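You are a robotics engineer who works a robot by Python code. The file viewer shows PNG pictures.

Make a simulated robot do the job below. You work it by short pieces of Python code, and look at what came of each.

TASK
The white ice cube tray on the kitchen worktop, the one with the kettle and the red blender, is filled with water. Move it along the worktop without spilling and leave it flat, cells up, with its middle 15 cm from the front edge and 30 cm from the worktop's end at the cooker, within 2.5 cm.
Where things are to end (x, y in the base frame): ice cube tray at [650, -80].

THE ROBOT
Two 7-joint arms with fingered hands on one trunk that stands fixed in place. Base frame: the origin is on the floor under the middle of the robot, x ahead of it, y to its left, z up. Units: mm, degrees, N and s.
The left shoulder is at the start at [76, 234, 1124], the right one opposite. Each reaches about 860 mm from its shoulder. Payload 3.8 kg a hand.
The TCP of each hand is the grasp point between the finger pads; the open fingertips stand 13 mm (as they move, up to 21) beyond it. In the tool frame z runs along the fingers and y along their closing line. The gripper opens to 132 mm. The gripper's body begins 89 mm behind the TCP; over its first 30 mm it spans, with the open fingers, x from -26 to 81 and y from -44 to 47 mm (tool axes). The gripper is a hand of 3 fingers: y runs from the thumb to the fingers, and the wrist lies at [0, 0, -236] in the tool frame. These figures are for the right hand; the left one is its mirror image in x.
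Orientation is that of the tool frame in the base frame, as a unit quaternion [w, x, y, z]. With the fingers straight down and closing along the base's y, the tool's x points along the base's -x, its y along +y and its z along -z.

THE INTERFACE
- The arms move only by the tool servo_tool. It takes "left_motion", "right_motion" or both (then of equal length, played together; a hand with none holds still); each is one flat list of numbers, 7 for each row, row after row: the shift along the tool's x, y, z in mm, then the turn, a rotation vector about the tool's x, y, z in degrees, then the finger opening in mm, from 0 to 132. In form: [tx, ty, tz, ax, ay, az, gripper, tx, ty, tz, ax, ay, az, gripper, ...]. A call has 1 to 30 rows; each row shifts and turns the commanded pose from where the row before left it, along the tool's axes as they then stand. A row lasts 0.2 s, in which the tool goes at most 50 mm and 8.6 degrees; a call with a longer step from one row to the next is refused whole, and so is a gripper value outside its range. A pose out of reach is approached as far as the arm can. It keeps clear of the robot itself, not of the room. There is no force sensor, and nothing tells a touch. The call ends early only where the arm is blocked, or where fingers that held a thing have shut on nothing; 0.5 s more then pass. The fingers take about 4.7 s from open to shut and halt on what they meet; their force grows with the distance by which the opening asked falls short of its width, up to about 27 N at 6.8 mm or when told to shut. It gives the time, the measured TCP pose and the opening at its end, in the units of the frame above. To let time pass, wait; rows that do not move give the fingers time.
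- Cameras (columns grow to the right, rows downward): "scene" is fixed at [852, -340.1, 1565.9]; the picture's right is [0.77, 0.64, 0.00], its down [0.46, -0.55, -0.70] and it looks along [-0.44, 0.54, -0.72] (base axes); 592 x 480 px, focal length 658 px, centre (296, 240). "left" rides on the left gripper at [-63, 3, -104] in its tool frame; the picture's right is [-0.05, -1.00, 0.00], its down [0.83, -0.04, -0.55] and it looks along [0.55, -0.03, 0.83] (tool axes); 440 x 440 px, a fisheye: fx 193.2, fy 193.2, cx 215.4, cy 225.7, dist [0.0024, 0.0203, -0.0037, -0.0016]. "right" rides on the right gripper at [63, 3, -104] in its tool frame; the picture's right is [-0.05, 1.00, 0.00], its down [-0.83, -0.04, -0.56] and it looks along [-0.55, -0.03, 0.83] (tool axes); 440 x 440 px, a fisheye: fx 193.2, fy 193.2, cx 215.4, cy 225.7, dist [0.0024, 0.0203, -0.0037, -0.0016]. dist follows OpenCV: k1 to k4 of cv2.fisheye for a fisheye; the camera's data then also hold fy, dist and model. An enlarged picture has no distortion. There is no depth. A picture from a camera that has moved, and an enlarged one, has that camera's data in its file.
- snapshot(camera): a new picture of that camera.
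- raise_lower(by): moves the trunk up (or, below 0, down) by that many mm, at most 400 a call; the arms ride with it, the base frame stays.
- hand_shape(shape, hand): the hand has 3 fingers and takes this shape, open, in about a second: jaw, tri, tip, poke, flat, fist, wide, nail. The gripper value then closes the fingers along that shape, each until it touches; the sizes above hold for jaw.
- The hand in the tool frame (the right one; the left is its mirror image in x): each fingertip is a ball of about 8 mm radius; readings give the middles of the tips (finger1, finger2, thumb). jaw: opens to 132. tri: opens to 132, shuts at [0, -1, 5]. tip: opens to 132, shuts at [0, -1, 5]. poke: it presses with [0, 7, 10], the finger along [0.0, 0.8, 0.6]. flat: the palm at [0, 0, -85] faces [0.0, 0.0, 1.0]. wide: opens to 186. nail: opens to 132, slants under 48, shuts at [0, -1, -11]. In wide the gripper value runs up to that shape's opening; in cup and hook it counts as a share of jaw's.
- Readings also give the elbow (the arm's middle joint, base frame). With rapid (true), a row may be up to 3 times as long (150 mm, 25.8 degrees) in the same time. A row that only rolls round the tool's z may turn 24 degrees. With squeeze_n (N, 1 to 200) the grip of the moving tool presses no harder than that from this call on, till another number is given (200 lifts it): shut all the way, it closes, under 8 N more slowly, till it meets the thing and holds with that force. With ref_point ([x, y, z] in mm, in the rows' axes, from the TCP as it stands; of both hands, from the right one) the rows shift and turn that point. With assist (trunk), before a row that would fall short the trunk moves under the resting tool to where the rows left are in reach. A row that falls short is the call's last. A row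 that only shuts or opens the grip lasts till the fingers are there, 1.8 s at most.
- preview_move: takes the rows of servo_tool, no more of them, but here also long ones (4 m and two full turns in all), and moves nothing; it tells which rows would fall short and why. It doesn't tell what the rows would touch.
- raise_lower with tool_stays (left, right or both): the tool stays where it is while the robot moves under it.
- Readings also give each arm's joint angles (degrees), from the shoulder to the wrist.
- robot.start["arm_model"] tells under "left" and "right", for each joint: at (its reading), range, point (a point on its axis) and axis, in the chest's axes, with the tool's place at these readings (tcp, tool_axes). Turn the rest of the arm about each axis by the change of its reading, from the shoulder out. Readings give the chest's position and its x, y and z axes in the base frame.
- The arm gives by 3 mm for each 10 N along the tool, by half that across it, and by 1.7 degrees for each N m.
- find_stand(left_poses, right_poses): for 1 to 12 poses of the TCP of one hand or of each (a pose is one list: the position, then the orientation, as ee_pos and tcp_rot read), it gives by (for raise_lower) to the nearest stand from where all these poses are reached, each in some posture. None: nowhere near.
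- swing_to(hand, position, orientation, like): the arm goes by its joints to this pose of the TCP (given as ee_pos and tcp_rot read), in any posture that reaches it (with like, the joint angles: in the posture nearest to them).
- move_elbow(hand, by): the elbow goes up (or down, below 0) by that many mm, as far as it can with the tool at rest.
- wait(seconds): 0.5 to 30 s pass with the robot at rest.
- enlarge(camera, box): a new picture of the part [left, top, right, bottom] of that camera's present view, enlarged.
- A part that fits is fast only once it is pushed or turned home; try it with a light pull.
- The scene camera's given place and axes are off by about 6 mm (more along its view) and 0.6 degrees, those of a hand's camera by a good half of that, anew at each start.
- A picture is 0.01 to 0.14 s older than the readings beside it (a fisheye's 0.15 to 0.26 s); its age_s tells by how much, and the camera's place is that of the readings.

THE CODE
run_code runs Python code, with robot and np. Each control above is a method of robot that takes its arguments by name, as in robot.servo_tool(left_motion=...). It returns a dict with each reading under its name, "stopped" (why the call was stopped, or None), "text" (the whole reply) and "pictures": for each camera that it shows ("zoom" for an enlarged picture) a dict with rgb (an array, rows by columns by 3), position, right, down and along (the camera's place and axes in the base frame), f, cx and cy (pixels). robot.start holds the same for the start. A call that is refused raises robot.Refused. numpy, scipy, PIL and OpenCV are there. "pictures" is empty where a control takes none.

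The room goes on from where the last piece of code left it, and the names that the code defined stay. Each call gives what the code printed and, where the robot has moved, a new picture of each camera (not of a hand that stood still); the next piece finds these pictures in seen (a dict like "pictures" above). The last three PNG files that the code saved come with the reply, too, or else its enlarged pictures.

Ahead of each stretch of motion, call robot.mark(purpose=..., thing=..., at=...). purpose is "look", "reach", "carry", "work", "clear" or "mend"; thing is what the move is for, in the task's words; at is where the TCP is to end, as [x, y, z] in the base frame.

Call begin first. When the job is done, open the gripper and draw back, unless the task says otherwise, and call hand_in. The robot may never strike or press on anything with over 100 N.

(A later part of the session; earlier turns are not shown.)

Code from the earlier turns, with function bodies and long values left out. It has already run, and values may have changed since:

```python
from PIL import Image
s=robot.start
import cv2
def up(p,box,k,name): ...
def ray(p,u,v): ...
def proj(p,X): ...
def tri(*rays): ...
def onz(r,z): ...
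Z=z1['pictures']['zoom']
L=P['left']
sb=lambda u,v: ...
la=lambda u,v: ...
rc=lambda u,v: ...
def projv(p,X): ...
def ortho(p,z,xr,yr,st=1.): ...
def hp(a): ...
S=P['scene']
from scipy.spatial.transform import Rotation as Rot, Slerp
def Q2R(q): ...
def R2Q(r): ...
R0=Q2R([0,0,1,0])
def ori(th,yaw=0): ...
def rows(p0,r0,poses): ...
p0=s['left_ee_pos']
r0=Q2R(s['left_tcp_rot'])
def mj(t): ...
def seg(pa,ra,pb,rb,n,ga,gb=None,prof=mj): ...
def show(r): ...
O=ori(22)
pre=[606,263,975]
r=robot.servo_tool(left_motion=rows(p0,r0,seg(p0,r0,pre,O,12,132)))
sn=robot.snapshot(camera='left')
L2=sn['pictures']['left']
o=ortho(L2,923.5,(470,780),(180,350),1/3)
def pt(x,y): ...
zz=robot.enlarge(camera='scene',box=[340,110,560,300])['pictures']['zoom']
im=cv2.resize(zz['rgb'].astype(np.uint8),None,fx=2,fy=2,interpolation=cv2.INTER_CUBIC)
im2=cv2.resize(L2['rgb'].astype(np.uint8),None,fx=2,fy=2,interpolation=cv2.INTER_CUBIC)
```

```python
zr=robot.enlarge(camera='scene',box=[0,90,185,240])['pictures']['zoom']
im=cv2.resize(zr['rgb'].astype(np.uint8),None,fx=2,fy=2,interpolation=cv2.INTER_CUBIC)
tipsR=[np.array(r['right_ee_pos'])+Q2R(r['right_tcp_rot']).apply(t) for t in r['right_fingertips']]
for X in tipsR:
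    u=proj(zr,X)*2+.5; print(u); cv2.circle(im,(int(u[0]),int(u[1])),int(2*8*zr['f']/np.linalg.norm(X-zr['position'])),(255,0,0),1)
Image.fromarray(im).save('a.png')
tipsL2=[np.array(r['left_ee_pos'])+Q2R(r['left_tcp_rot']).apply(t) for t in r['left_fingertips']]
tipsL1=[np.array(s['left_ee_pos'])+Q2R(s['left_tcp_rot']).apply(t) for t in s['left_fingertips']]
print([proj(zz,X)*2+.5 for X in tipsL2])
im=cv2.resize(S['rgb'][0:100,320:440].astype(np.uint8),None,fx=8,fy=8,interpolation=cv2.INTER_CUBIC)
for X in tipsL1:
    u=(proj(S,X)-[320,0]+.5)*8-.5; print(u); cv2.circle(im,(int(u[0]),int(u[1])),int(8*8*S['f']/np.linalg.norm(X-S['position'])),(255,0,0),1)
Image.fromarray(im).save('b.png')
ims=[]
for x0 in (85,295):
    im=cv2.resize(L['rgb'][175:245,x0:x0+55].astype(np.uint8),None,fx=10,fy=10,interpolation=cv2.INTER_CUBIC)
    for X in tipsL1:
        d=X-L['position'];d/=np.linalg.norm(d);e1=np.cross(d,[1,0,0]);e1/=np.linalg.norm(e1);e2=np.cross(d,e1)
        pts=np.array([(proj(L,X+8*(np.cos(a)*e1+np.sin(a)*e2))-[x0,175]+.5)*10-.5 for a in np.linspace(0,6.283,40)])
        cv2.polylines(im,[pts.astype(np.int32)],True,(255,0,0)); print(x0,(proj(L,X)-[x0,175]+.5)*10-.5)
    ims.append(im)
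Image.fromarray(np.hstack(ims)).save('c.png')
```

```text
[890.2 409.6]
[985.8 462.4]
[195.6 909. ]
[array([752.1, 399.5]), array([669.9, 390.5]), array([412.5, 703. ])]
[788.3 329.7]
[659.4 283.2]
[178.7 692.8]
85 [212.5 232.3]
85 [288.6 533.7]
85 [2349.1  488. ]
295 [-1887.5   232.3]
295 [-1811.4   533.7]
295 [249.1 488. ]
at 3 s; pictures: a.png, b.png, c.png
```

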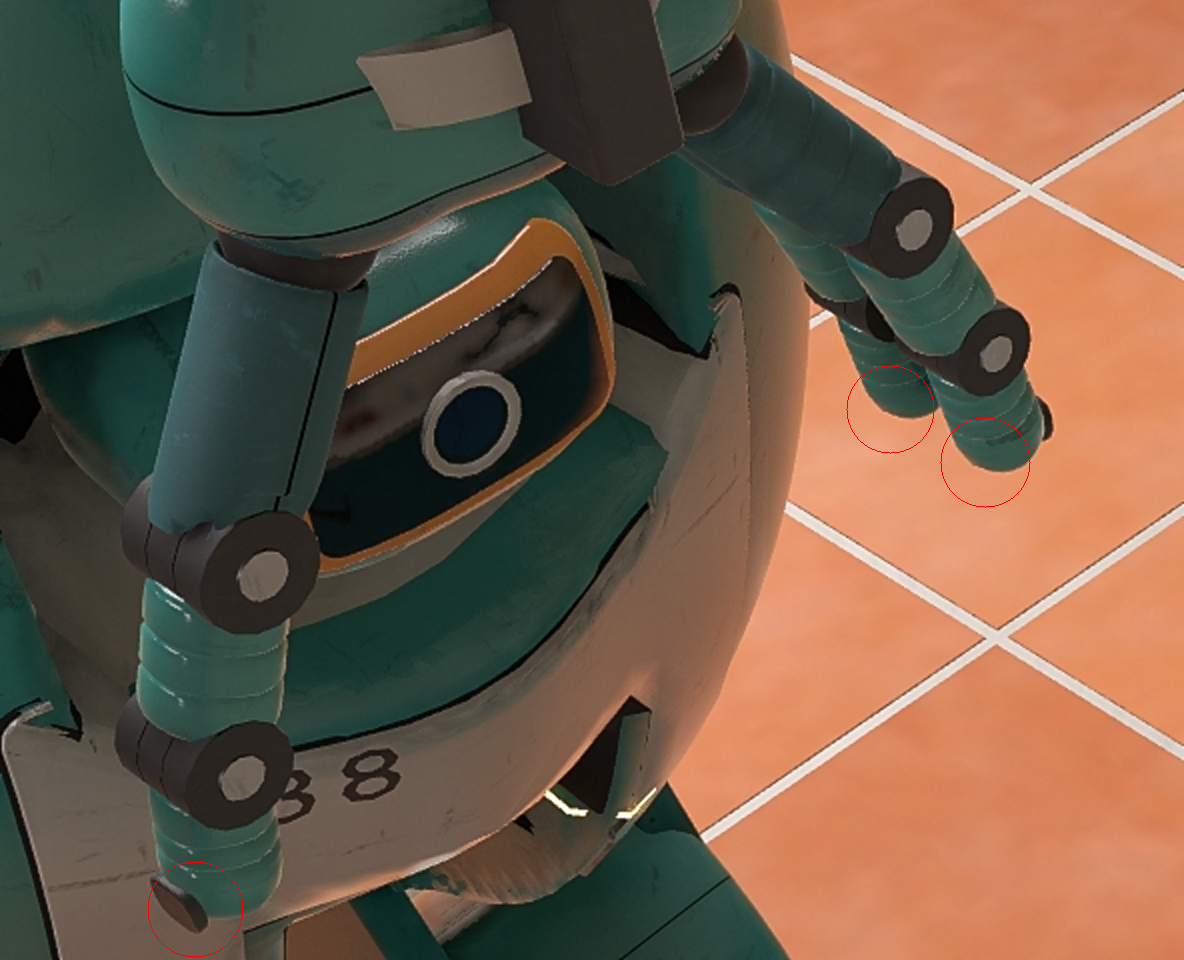

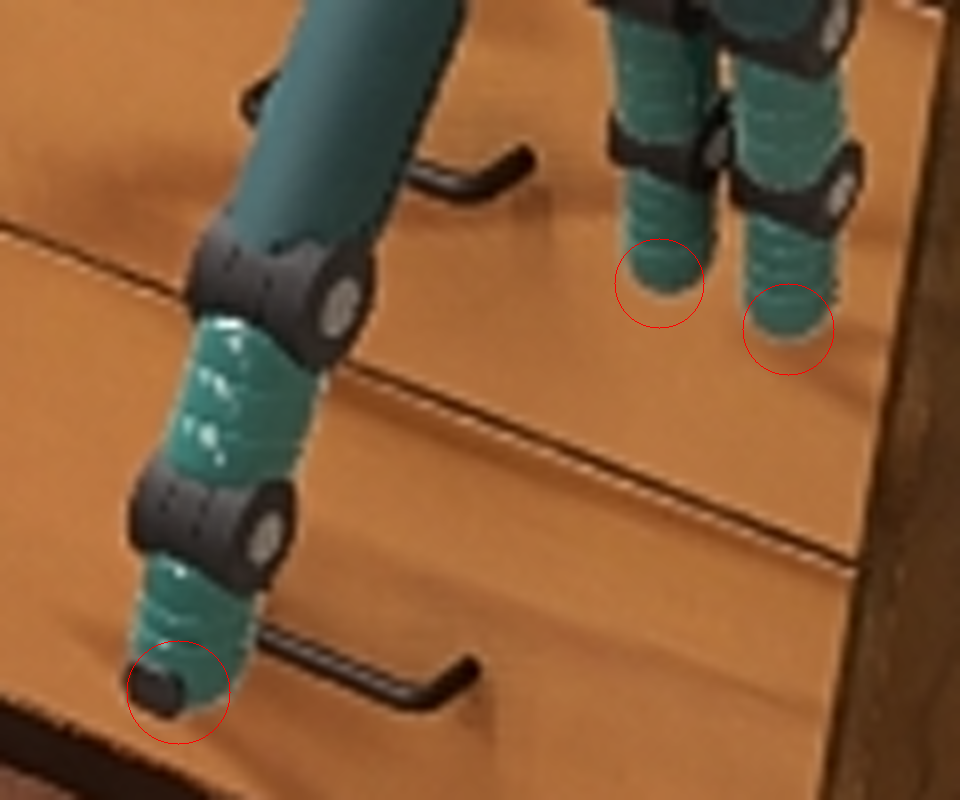

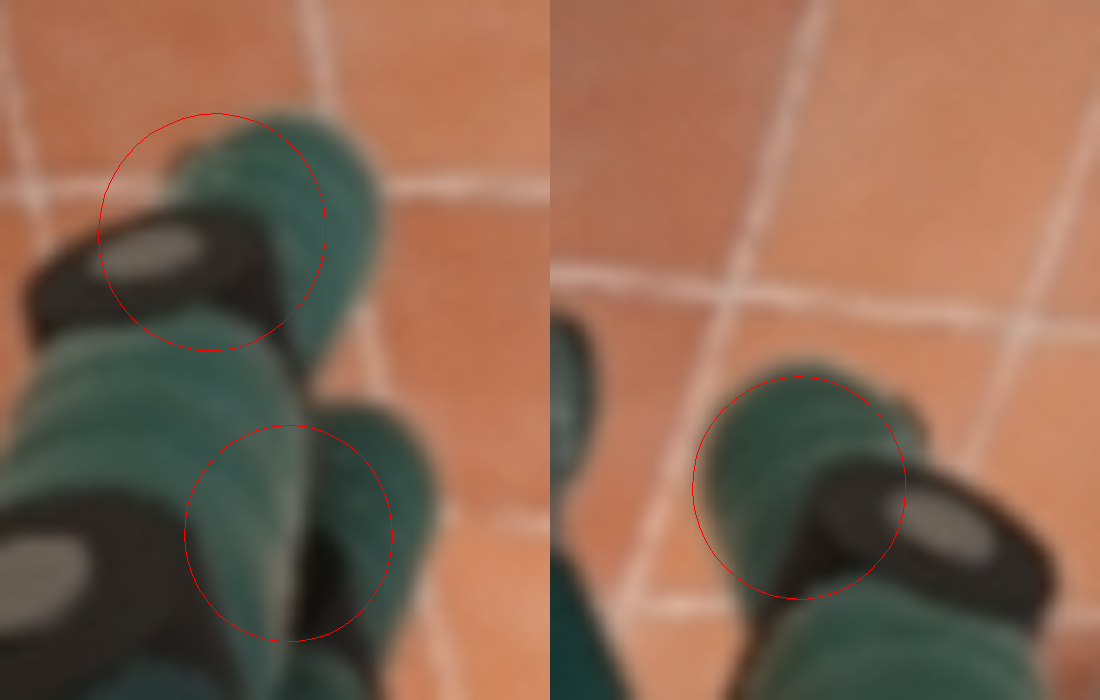

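```python
from scipy.optimize import least_squares
def adj(p,c):
    q=dict(p); M=np.stack([p['right'],p['down'],p['along']],1)
    q['position']=p['position']+M@c[:3]; M2=M@Rot.from_rotvec(np.radians(c[3:6])).as_matrix()
    q['right'],q['down'],q['along']=M2.T; return q
dn=lambda u,v,k,o=(0,0): np.array([(u+.5)/k-.5+o[0],(v+.5)/k-.5+o[1]])
o2=lambda c,rw: proj(L2,[780-rw/3,350-c/3,923.5])
known=[(zr,'S',X,dn(*q,2),2.5) for X,q in zip(tipsR,[(904,375),(998,428),(220,872)])]
known+=[(S,'S',X,dn(*q,8,(320,0)),.8) for X,q in zip(tipsL1,[(788,296),(668,252),(190,660)])]
known+=[(zz,'S',X,dn(*q,2),1.8) for X,q in zip(tipsL2,[(752,374),(673,365),(418,678)])]
known+=[(L,'L',X,dn(*q,10,(x0,175)),1.5) for X,q,x0 in zip(tipsL1,[(272,222),(340,503),(255,470)],(85,85,295))]
free=[]
for a,b,c in [((288,99),(203,887),(147,787)),((220,164),(361,897),(249,787)),((204,177),(394,902),(268,787)),((132,246),(547,914),(370,788)),((824,369),(249,181),(150,309)),((760,446),(415,193),(251,309)),((747,463),(448,200),(270,309)),((680,544),(612,222),(374,309)),((1040,477),None,(149,135)),((977,561),None,(253,134)),((968,577),None,(271,135)),((902,665),None,(374,136))]:
    ob=[(Z,'S',dn(*a,2,(0,40)),1.),(L2,'L',o2(*c),.6)]
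    if b: ob.append((L,'L',dn(*b,7,(180,0)),.5))
    free.append(ob)
nt=len(free)
# speckles
def match(ref,cam,x,y,z,h=28,m=14):
    xr=(x-h-m-15,x+h+m+15);yr=(y-h-m-15,y+h+m+15)
    a=hp(ortho(ref,z,xr,yr))[m+15:-m-15,m+15:-m-15];b=hp(ortho(cam,z,xr,yr))[15:-15,15:-15]
    M=cv2.matchTemplate(b,a,cv2.TM_CCOEFF_NORMED);i,j=np.unravel_index(M.argmax(),M.shape)
    if not(0<i<2*m and 0<j<2*m) or M.max()<.7: return None
    f=lambda a,b,c:(a-c)/(2*(a-2*b+c))
    return proj(cam,[x+m-i-f(*M[i-1:i+2,j]),y+m-j-f(*M[i,j-1:j+2]),z])
for x in (570,620,670,720):
    for y in (60,100,140,420,450):
        u1=match(L2,L,x,y,882);u2=match(L2,S,x,y,882)
        ob=[(L2,'L',proj(L2,[x,y,882]),.6)]
        if u1 is not None: ob.append((L,'L',u1,.5))
        if u2 is not None: ob.append((S,'S',u2,.6))
        if len(ob)>1: free.append(ob)
print(len(free)-nt,[len(o) for o in free[nt:]])
X0=np.array([onz(ray(ob[0][0],*ob[0][2]),915 if i<nt else 882)[:2] for i,ob in enumerate(free)])
def res(v):
    c={'S':v[:6],'L':v[6:12]};out=list(v[:6]/[5,5,8,.5,.5,.5])+list(v[6:12]/[3,3,4,.3,.3,.3])+list(v[14:20]/[.7,.7,.7,.15,.15,.15])
    cache={}
    def cam(p,k):
        if id(p) not in cache: cache[id(p)]=adj(p,c[k]+(v[14:20] if p is L else 0))
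        return cache[id(p)]
    for p,k,X,u,sg in known: out+=list((proj(adj(p,c[k]),X)-u)/sg)
    XY=v[20:].reshape(-1,2)
    for i,ob in enumerate(free):
        for p,k,u,sg in ob: out+=list((proj(cam(p,k),[*XY[i],v[12] if i<nt else v[13]])-u)/sg)
    return np.array(out)
sol=least_squares(res,np.r_[np.zeros(12),915,882,np.zeros(6),X0.ravel()],loss='soft_l1')
v=sol.x;cov=np.linalg.inv(sol.jac.T@sol.jac)
print(v[:20].round(2).tolist(),np.sqrt(np.diag(cov))[12:14],np.sqrt(np.mean(sol.fun**2)))
print(sol.fun[18:42])
print(v[20:].reshape(-1,2)[:nt])
cS,cL,zt,zw=v[:6],v[6:12],v[12],v[13]
Za=adj(Z,cS);L2a=adj(L2,cL)
sb2=lambda u,v: ray(Za,*dn(u,v,2,(0,40)))
for n,q in dict(farside1=(335,92),farside2=(1060,458),nearside1=(110,273),nearside3=(880,697),end1=(240,80),end2=(88,225),end3=(1088,515),end4=(960,692)).items(): print(n,onz(sb2(*q),zt))
for q in [(118,200),(116,750),(408,200),(403,750),(262,93),(260,830)]: print(onz(ray(L2a,*o2(*q)),zt))
print('bottom',onz(sb2(140,328),zw),onz(sb2(860,725),zw))
print('edge',onz(sb2(0,403),zw),onz(sb2(428,0),zw),onz(ray(adj(S,cS),100,479),zw),onz(ray(L2a,*o2(50,762)),zw))
```

```text
8 [2, 3, 3, 2, 2, 2, 2, 2]
[-1.68, 5.39, -4.26, -0.08, -0.01, 0.11, -2.18, 0.81, -5.75, -0.41, -0.11, -0.28, 912.33, 880.51, -0.29, -0.13, 0.17, -0.01, -0.02, -0.11] [1.5 1.6] 0.39195310568736946
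[ 0.3  0.5  0.5  0.3 -0.3 -0.1  0.7 -0.2 -0.7 -0.5 -0.5 -0.8  0.6  0.
 -0.2  0.2 -0.3 -0.8  0.9 -0.6  0.9  0.1 -1.1  0. ]
[[504.7 306.7]
 [505.  269.5]
 [504.6 262.1]
 [505.1 224.9]
 [680.9 306.3]
 [681.  269.4]
 [680.9 262.1]
 [681.1 224.7]
 [744.1 306.9]
 [744.2 268.9]
 [744.5 262.4]
 [744.3 224.9]]
farside1 [513.8 317.8 912.3]
farside2 [745.4 316.8 912.3]
nearside1 [506.4 212.3 912.3]
nearside3 [744.7 212.1 912.3]
end1 [488.6 304.2 912.3]
end2 [490.1 224.2 912.3]
end3 [759.7 302.4 912.3]
end4 [759.6 226.3 912.3]
[720.4 318.1 912.3]
[518.6 318.4 912.3]
[720.7 212.3 912.3]
[519.2 212.8 912.3]
[759.4 265.7 912.3]
[489.3 265.2 912.3]
bottom [509.6 226.5 880.5] [739.5 227.5 880.5]
edge [495.8 176.6 880.5] [496.1 407.1 880.5] [ 497.4 -243.3  880.5] [494.9 355.3 880.5]
at 3 s; pictures: none, as the robot has not moved
```

```python
zra=adj(zr,cS)
def onx(r_,x):
    o,d=r_; return o+d*(x-o[0])/d[0]
for q,x in [((912,229),386),((996,353),385),((998,428),375),((263,576),376),((243,778),375),((220,872),363.5)]:
    X=onx(ray(zra,*dn(*q,2)),x); print(Q2R(r['right_tcp_rot']).inv().apply(X-r['right_ee_pos']))
zc=robot.enlarge(camera='scene',box=[462,245,562,326])['pictures']['zoom']
Image.fromarray(zc['rgb'].astype(np.uint8)).resize((1184,960),Image.BICUBIC).save('a.png')
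```

```text
[-22.5  57.4 -51.6]
[-21.5  69.4 -19.3]
[-11.5  74.    4.5]
[-12.7 -58.1 -50.7]
[-11.7 -71.3 -19.4]
[ -0.3 -75.4   4.4]
at 3 s; pictures: a.png
```

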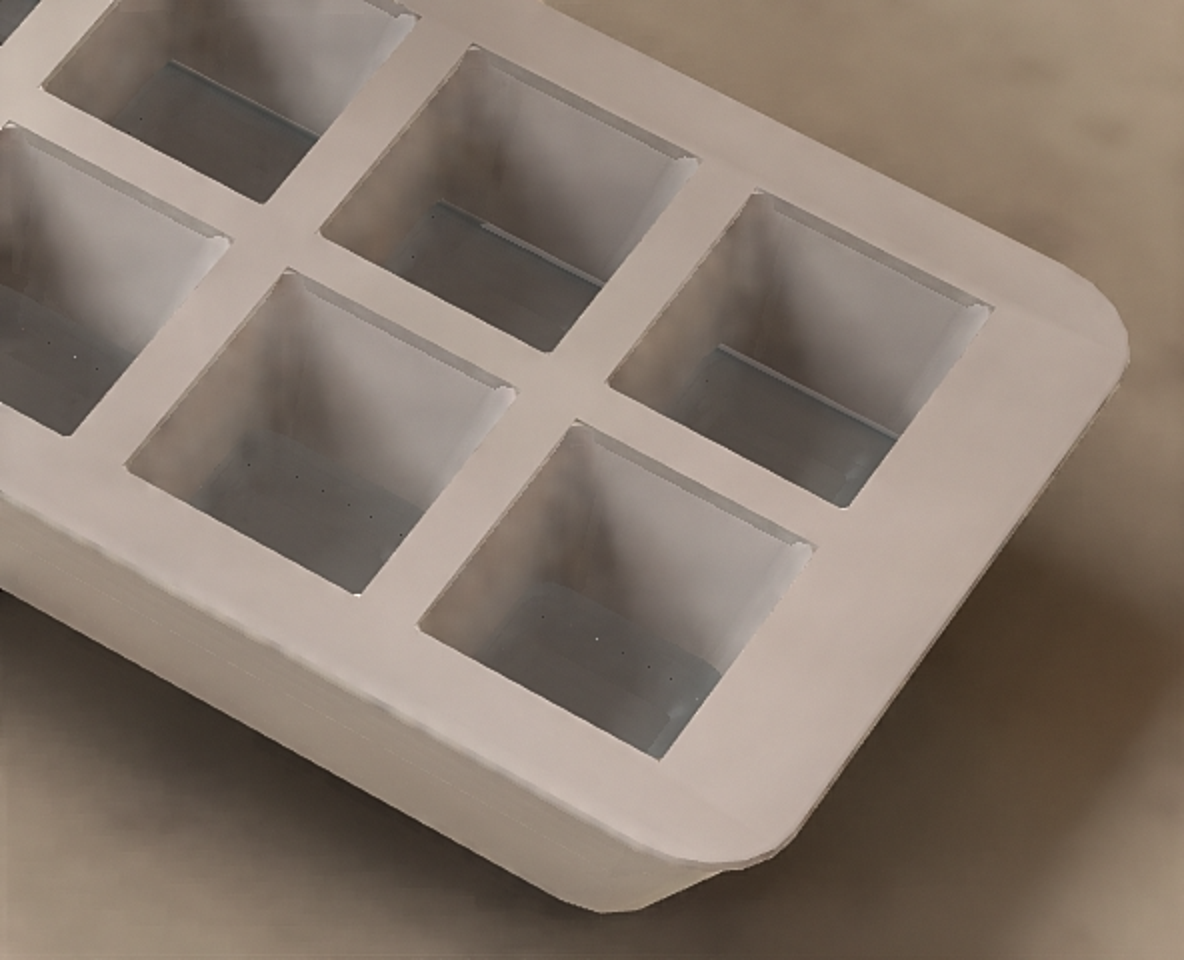

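```python
G=[624,266,911]
robot.mark(purpose='reach',thing='ice cube tray',at=G)
pc=r['left_ee_pos']
r=robot.servo_tool(left_motion=rows(pc,O,[(p,q_,g) for (p,q_,_),g in zip(seg(pc,O,G,O,7,132),[132,132,132,132,129,126,122])]))
show(r)
zz2=robot.enlarge(camera='scene',box=[345,165,565,343])['pictures']['zoom']
Image.fromarray(zz2['rgb'].astype(np.uint8)).resize((1184,960),Image.BICUBIC).save('a.png')
print([np.array(r['left_ee_pos'])+Q2R(r['left_tcp_rot']).apply(t) for t in r['left_fingertips']])
```

```text
stopped None
time_s 4.5
left_ee_pos [623.1, 266.4, 908.5]
left_tcp_rot [0.19, -0.001, 0.982, -0.001]
left_width 120.4
left_fingertips [[-11.7, 63.1, 6.4], [12.0, 63.4, 7.2], [-0.7, -61.4, 6.9]]
left_joint angles [102.0, 72.7, -76.5, 95.9, -100.3, 69.9, -40.1]
left_elbow [308.5, 461.2, 1152.3]
right_ee_pos [363.3, -79.0, 1114.2]
chest position [29.7, -0.2, 1111.4]
rot err [-0.13, 0.1, 0.09]
[array([636.2, 329.5, 906.8]), array([614.6, 329.8, 897.2]), array([626.4, 205. , 902.5])]
at 4 s; pictures: scene, left, a.png
```

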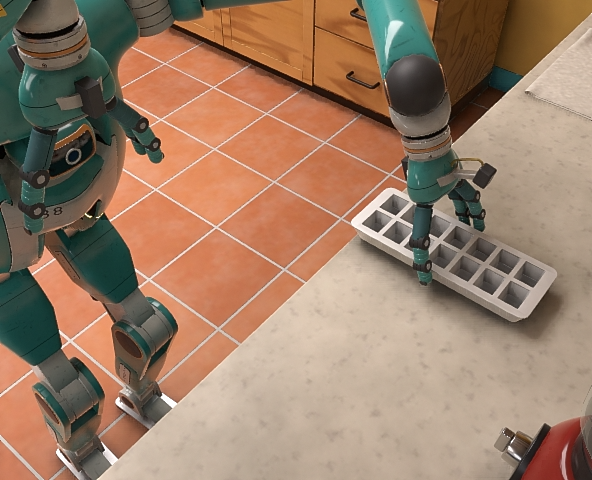

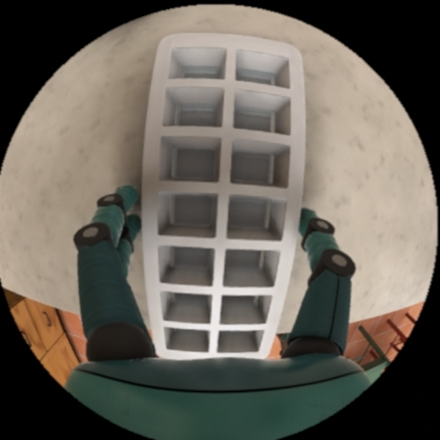

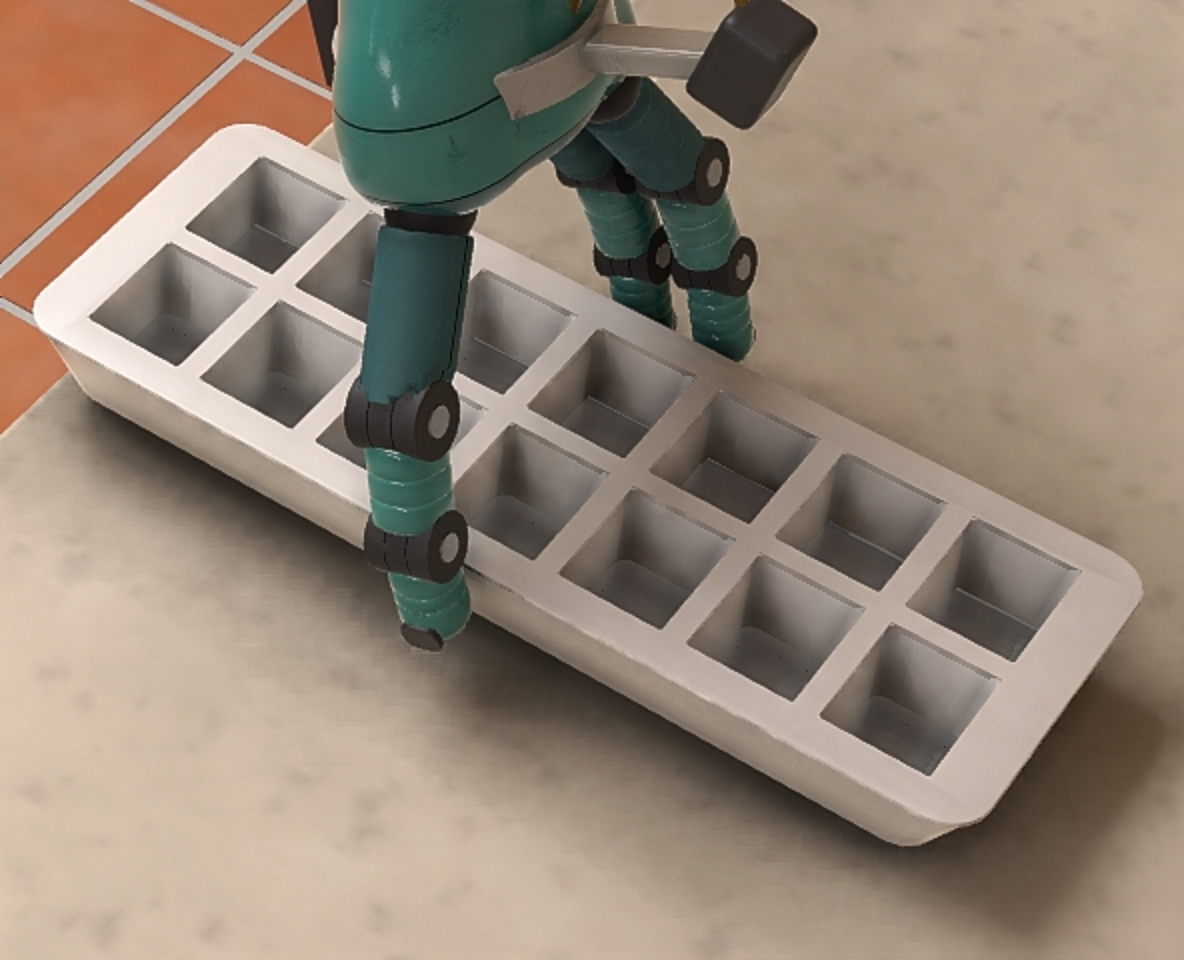

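```python
pc=np.array(r['left_ee_pos'])
pg=pc+[0,-1.2,0]
robot.mark(purpose='reach',thing='ice cube tray',at=pg.tolist())
gs=[118.5,115,111.5,108,104.5,101,97.5,94]
r=robot.servo_tool(left_motion=rows(pc,O,[(pg,O,g) for g in gs]),squeeze_n=18)
show(r)
zz3=robot.enlarge(camera='scene',box=[345,165,565,343])['pictures']['zoom']
Image.fromarray(zz3['rgb'].astype(np.uint8)).resize((1184,960),Image.BICUBIC).save('a.png')
print([np.array(r['left_ee_pos'])+Q2R(r['left_tcp_rot']).apply(t) for t in r['left_fingertips']])
```

```text
stopped None
time_s 6.4
left_ee_pos [622.3, 264.2, 909.7]
left_tcp_rot [0.19, -0.001, 0.982, -0.001]
left_width 99.4
left_fingertips [[-12.5, 57.6, 6.2], [11.7, 54.5, 6.3], [-0.4, -56.4, 5.5]]
left_joint angles [102.1, 72.4, -76.5, 95.6, -100.3, 69.9, -40.1]
left_elbow [307.1, 456.9, 1153.1]
right_ee_pos [363.4, -78.9, 1114.2]
chest position [29.9, -0.1, 1111.4]
rot err [-0.13, 0.1, 0.09]
[array([636.1, 321.8, 908.5]), array([613.7, 318.7, 899.4]), array([624.8, 207.8, 904.9])]
at 6 s; pictures: scene, left, a.png
```

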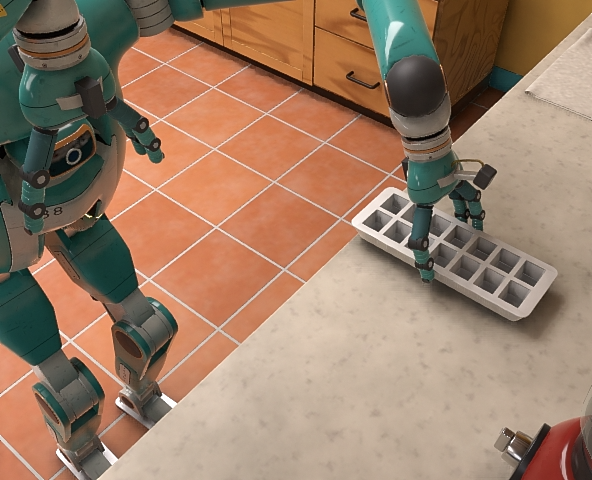

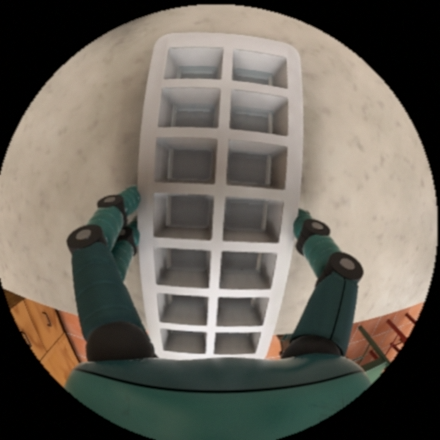

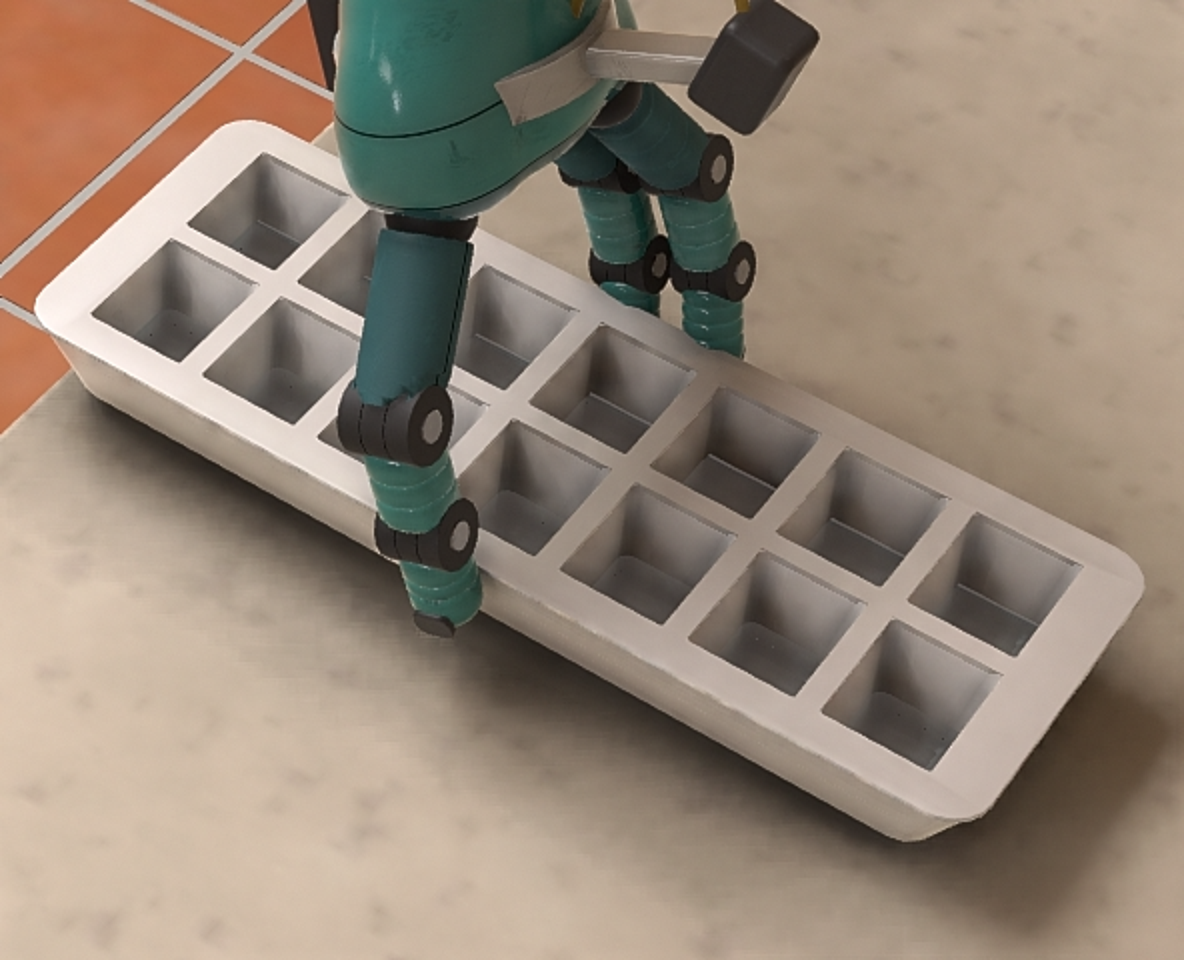

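```python
pc=np.array(r['left_ee_pos']); Lg=seen['left']; rg=r
pl=pc+[0,0,15]
robot.mark(purpose='carry',thing='ice cube tray',at=pl.tolist())
r=robot.servo_tool(left_motion=rows(pc,O,seg(pc,O,pl,O,7,90)))
show(r)
zz4=robot.enlarge(camera='scene',box=[345,165,565,343])['pictures']['zoom']
Image.fromarray(zz4['rgb'].astype(np.uint8)).resize((1184,960),Image.BICUBIC).save('a.png')
```

```text
stopped None
time_s 8.2
left_ee_pos [623.5, 265.5, 925.3]
left_tcp_rot [0.19, -0.001, 0.982, -0.001]
left_width 99.3
left_fingertips [[-12.5, 57.6, 6.2], [11.7, 54.5, 6.3], [-0.8, -55.2, 5.1]]
left_joint angles [103.3, 72.9, -75.7, 95.5, -99.1, 71.6, -40.8]
left_elbow [306.5, 460.6, 1158.2]
right_ee_pos [363.4, -78.9, 1114.1]
chest position [29.9, -0.1, 1111.4]
rot err [-0.13, 0.1, 0.09]
at 8 s; pictures: scene, left, a.png
```

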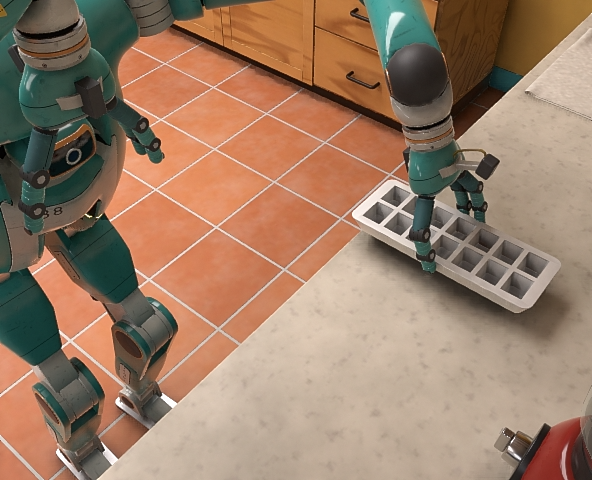

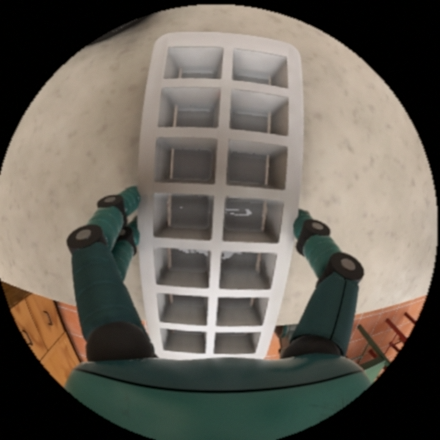

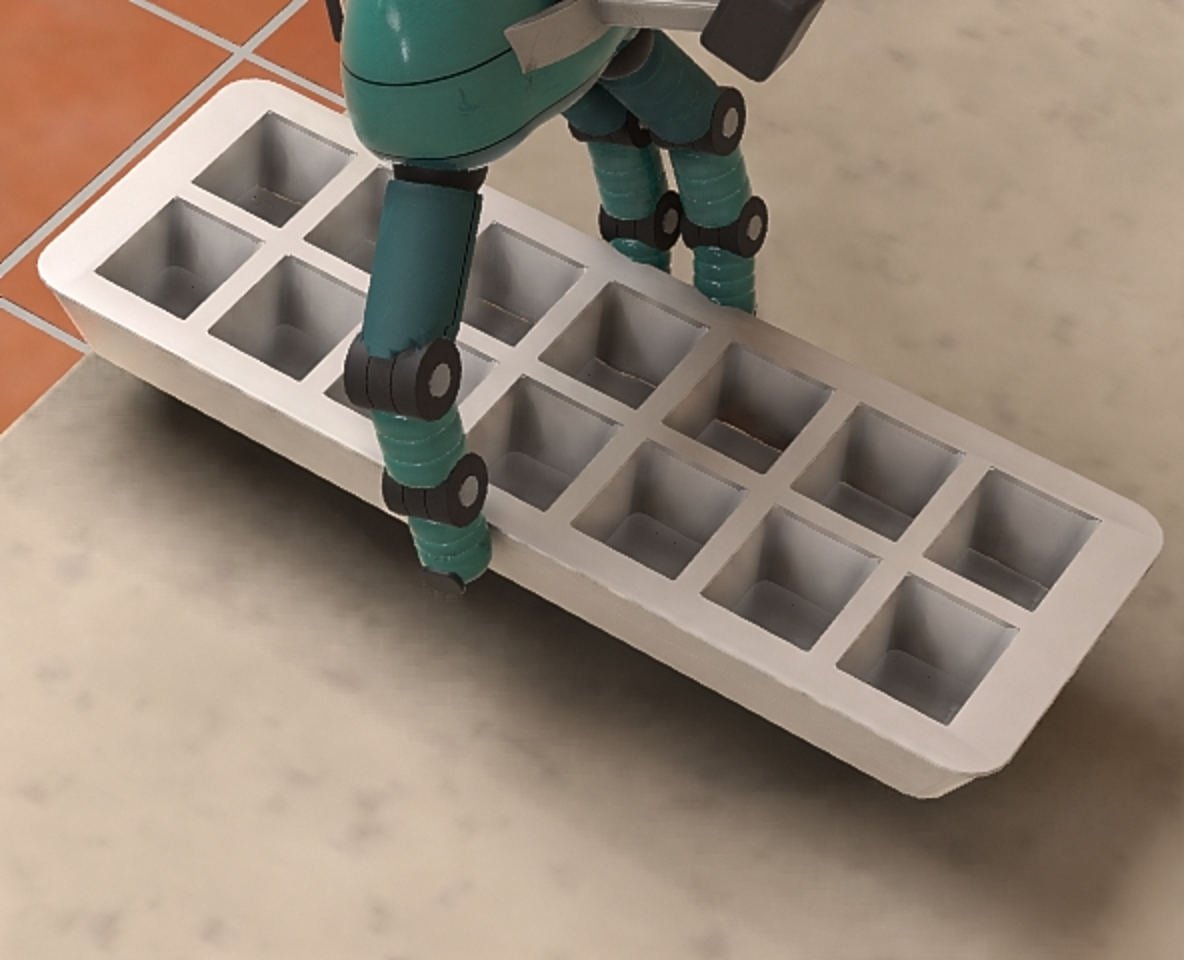

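```python
A=adj(zz2,cS)
M=np.array([onz(ray(A,*dn(*q,2)),zt) for q in [(262,156),(90,317),(1081,569),(931,774),(820,714),(974,517),(172,365)]])
C0=np.array([624.5,265.3,zt])
def fitpose(cam,pts,idx,x0=np.zeros(6)):
    f=lambda w: np.concatenate([proj(cam,C0+w[:3]+Rot.from_rotvec(np.radians(w[3:])).apply(M[i]-C0))-dn(*q,2) for i,q in zip(idx,pts)])
    so=least_squares(f,x0);return so.x,np.abs(so.fun).max()
print(M)
print(fitpose(A,[(269,111),(95,272),(1102,519),(948,725),(835,664),(993,466),(178,320)],range(7)))
print('knob',tri(ray(adj(S,cS),498,441),rc(768,548)))
pc=np.array(r['left_ee_pos'])
D=np.array([649-624.5,-80-266,0])
path=seg(pc,O,pc+D,O,28,90)
print(robot.preview_move(left_motion=rows(pc,O,path))['text'])
```

```text
[[504.8 306.8 912.3]
 [504.8 225.3 912.3]
 [744.2 307.1 912.3]
 [744.5 225.2 912.3]
 [716.1 225.1 912.3]
 [716.2 306.5 912.3]
 [531.6 224.2 912.3]]
(array([-0. , -0. , 17.4,  0.3, -0.7, -0.3]), np.float64(0.397572003227765))
knob (array([811.9,  15.3, 958.2]), [np.float64(3.8210338031912383), np.float64(3.821033803191191)])
every row is in reach
left fingertips at the last pose, as now bent (base frame): [[661.0, -23.0, 924.0], [639.0, -26.0, 915.0], [649.0, -137.0, 921.0]]
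at 10 s; pictures: scene
```

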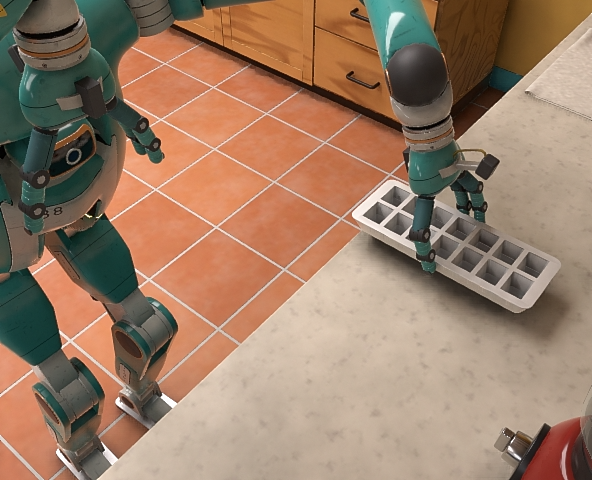

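```python
path=[(p+np.array([0,0,-4*mj(max(0,(i-17)/10))]),q_,g) for i,(p,q_,g) in enumerate(path)]
robot.mark(purpose='carry',thing='ice cube tray',at=path[-1][0].tolist())
r=robot.servo_tool(left_motion=rows(pc,O,path))
show(r)
zz5=robot.enlarge(camera='scene',box=[150,280,400,480])['pictures']['zoom']
print(zz5['rgb'].shape)
Image.fromarray(cv2.resize(zz5['rgb'].astype(np.uint8),None,fx=2,fy=2,interpolation=cv2.INTER_CUBIC)).save('a.png')
```

```text
stopped None
time_s 15.6
left_ee_pos [647.7, -79.9, 920.4]
left_tcp_rot [0.194, 0.003, 0.981, -0.002]
left_width 99.2
left_fingertips [[-12.5, 57.6, 6.2], [11.7, 54.5, 6.3], [-0.8, -55.2, 5.1]]
left_joint angles [116.7, 18.6, -78.2, 55.8, -104.5, 78.4, -26.1]
left_elbow [390.0, 173.3, 1142.1]
right_ee_pos [363.5, -79.0, 1114.1]
chest position [29.8, 0.7, 1111.7]
rot err [-0.16, -0.37, -0.38]
(480, 592, 3)
at 16 s; pictures: scene, left, a.png
```

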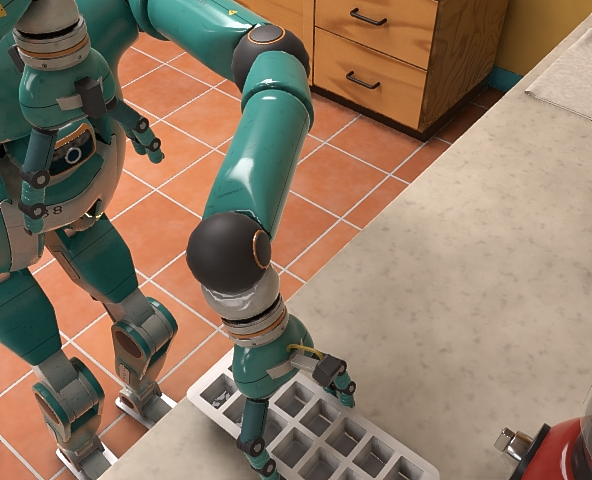

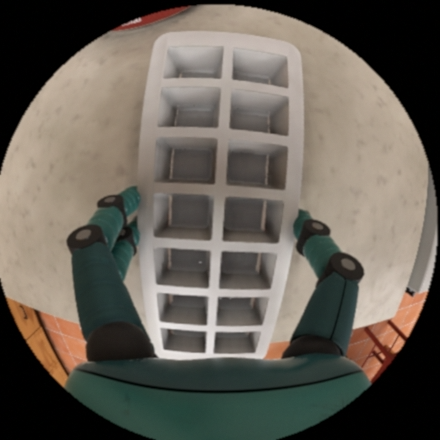

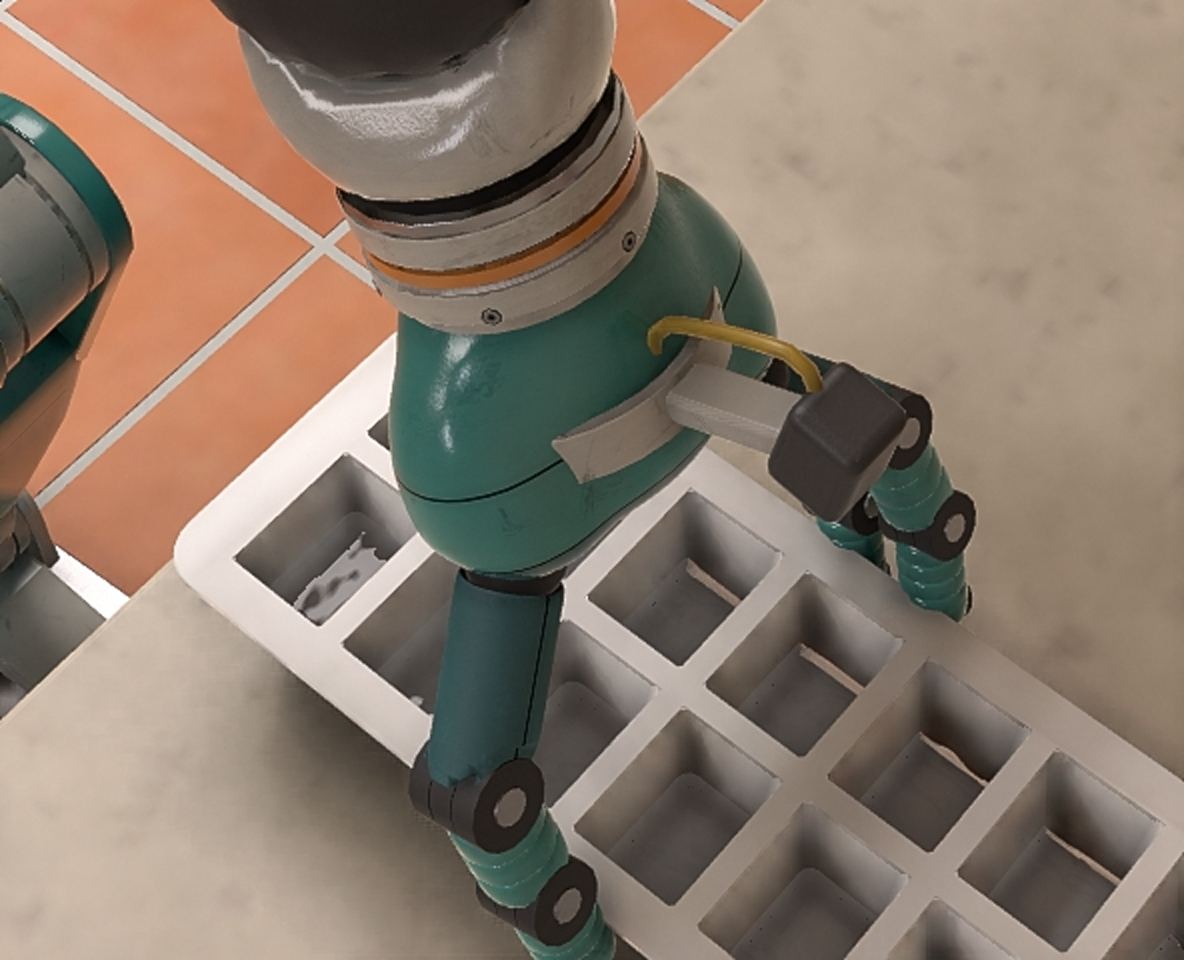

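```python
def cell(i,y,plus=False): return np.array([504.8+35.22*i+(27.6 if plus else 0),y,zt])
def fit2(obs,x0):
    f=lambda w: np.concatenate([(proj(cam,C0+w[:3]+Rot.from_rotvec(np.radians(w[3:])).apply(X-C0))-u) for cam,X,u in obs])
    so=least_squares(f,x0);return C0+so.x[:3],so.x[3:],np.abs(so.fun).max()
A5=adj(zz5,cS)
ob=[(A5,cell(i,y),dn(*q,2)) for i,y,q in [(0,262.2,(346,452)),(0,225.2,(233,556)),(2,306.7,(692,489)),(2,269.4,(587,595)),(3,306.7,(807,571)),(3,269.4,(705,683)),(4,306.7,(929,659)),(4,269.4,(828,776)),(5,306.7,(1059,751)),(5,269.4,(958,873)),(3,262.2,(683,706)),(3,225.2,(573,826)),(4,262.2,(807,801)),(4,225.2,(697,926))]]
print(fit2(ob,np.r_[25,-345,12,0,0,0]))
L5=adj(seen['left'],cL)
for q in [(405,293),(418,250),(428,190),(30,314),(380,321)]: print(onz(ray(L5,*q),zw))
```

```text
(array([650.2, -81.2, 929.9]), array([-0.2, -1.5, -0.8]), np.float64(0.7649996395261951))
[ 535.5 -388.7  880.5]
[ 608.7 -386.8  880.5]
[ 700.  -387.7  880.5]
[474.3 214.4 880.5]
[ 490.8 -344.8  880.5]
at 16 s; pictures: none, as the robot has not moved
```

```python
pc=np.array(r['left_ee_pos']); Oc=Q2R(r['left_tcp_rot'])
O2=Rot.from_euler('y',0.9,degrees=True)*Oc
pd=pc+[0,0,-13.5]
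robot.mark(purpose='carry',thing='ice cube tray',at=pd.tolist())
Lb=seen['left']
r=robot.servo_tool(left_motion=rows(pc,Oc,seg(pc,Oc,pd,O2,9,90)))
show(r)
zz6=robot.enlarge(camera='scene',box=[150,280,400,480])['pictures']['zoom']
Image.fromarray(cv2.resize(zz6['rgb'].astype(np.uint8),None,fx=2,fy=2,interpolation=cv2.INTER_CUBIC)).save('a.png')
```

```text
stopped None
time_s 18.1
left_ee_pos [647.1, -82.1, 908.7]
left_tcp_rot [0.182, -0.002, 0.983, 0.001]
left_width 99.4
left_fingertips [[-12.5, 57.6, 6.2], [12.4, 56.7, 5.8], [-0.8, -55.2, 5.1]]
left_joint angles [115.8, 17.2, -78.3, 53.3, -104.1, 78.2, -27.0]
left_elbow [390.8, 164.1, 1138.3]
right_ee_pos [363.3, -78.8, 1114.2]
chest position [29.6, 0.9, 1111.7]
rot err [0.07, 1.02, 0.25]
at 18 s; pictures: scene, left, a.png
```

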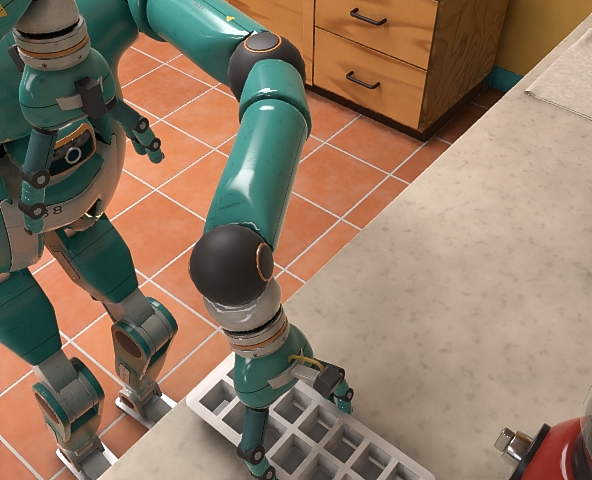

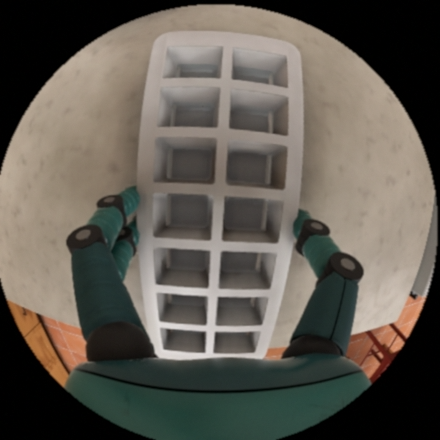

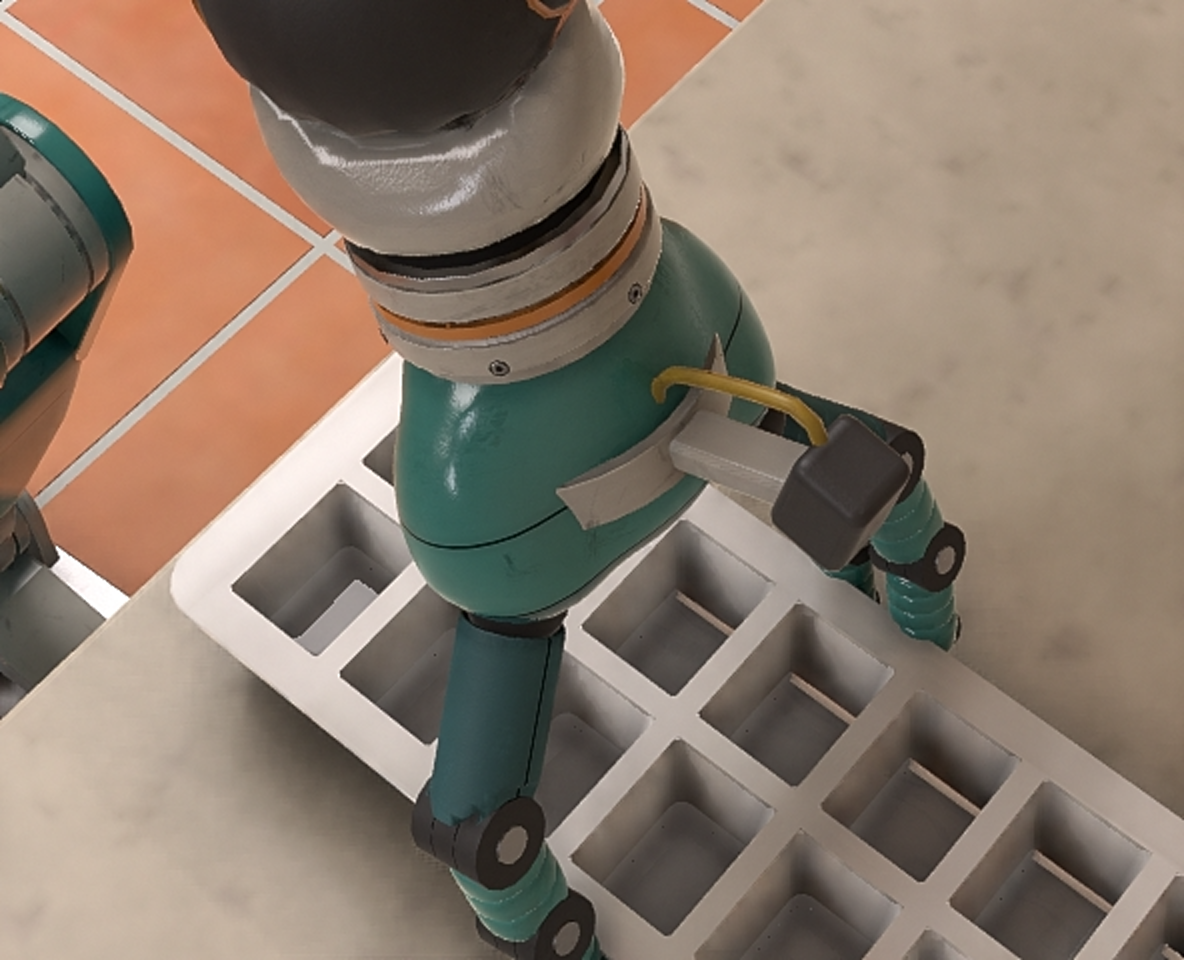

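```python
pts=[(0,262.2,(342,481)),(0,225.2,(230,587)),(2,306.7,(684,520)),(2,269.4,(580,626)),(3,306.7,(799,602)),(3,269.4,(698,714)),(4,306.7,(919,690)),(4,269.4,(820,806)),(5,306.7,(1045,781)),(5,269.4,(947,902)),(3,262.2,(678,738)),(3,225.2,(569,857)),(4,262.2,(799,831))]
ob=[(A5,cell(i,y),dn(*q,2)) for i,y,q in pts]
print(fit2(ob,np.r_[25,-345,2,0,0,0]))
print(np.mean([onz(ray(A5,*u),zt)-X for _,X,u in ob],0)+C0)
print(Lg['position'],seen['left']['position'])
a=cv2.resize(Lb['rgb'].astype(np.uint8),None,fx=2,fy=2);b=cv2.resize(seen['left']['rgb'].astype(np.uint8),None,fx=2,fy=2)
for (y0,y1) in ((80,200),(380,480),(590,700)):
    print(cv2.phaseCorrelate(a[y0:y1,330:530].mean(-1),b[y0:y1,330:530].mean(-1),cv2.createHanningWindow((200,y1-y0),cv2.CV_64F)))
```

```text
(array([648.6, -81.5, 914.4]), array([-0.3, -0.4, -0.3]), np.float64(0.6661568360747481))
[648.  -80.6 912.3]
[ 644.1  269.  1027.4] [ 670.4  -79.2 1025.9]
((-0.7945708242314282, -0.35389883985005355), 0.6402178572433499)
((0.010382644246249129, -0.1603778934404474), 0.5590918806893901)
((-0.4433802885438354, -0.25148394621676573), 0.7677324946302362)
at 18 s; pictures: none, as the robot has not moved
```

```python
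pc=np.array(r['left_ee_pos']); Oc=Q2R(r['left_tcp_rot'])
ps=[(pc,Oc,g) for g in (97,101,106,118,132)]
n=10
for i in range(1,n+1):
    u=mj(i/n); w=mj(max(0,(i-3)/(n-3)))
    ps.append((pc+[-25*u,50*w,115*u],Oc,132))
rw=rows(pc,Oc,ps)
pv=robot.preview_move(left_motion=rw)['text'];print(pv)
if 'every row' in pv:
    robot.mark(purpose='clear',thing='ice cube tray',at=ps[-1][0].tolist())
    r=robot.servo_tool(left_motion=rw); show(r)
    zz7=robot.enlarge(camera='scene',box=[150,280,400,480])['pictures']['zoom']
    Image.fromarray(cv2.resize(zz7['rgb'].astype(np.uint8),None,fx=2,fy=2,interpolation=cv2.INTER_CUBIC)).save('a.png')
    L7=adj(robot.snapshot(camera='left')['pictures']['left'],cL)
    im=ortho(L7,zt,(470,860),(-220,80),.5)
    pt=lambda x,y:(int(round((80-y)*2)),int(round((860-x)*2)))
    cv2.rectangle(im,pt(515,-133),pt(785,-27),(255,0,0),1);cv2.drawMarker(im,pt(650,-80),(255,0,0))
    Image.fromarray(im).save('b.png')
```

```text
every row is in reach
left fingertips at the last pose, as now bent (base frame): [[636.0, 28.0, 1021.0], [614.0, 26.0, 1013.0], [624.0, -86.0, 1018.0]]
stopped None
time_s 22.6
left_ee_pos [623.2, -30.9, 1024.3]
left_tcp_rot [0.182, 0.0, 0.983, 0.0]
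left_width 130.9
left_fingertips [[-11.9, 73.9, 5.2], [11.8, 74.2, 6.0], [-0.4, -75.2, 4.4]]
left_joint angles [122.9, 30.6, -73.5, 68.6, -98.2, 88.4, -25.1]
left_elbow [389.9, 227.2, 1201.2]
right_ee_pos [363.4, -78.9, 1114.1]
chest position [29.6, 0.8, 1111.7]
rot err [0.0, 1.02, 0.0]
at 23 s; pictures: scene, left, a.png, b.png
```

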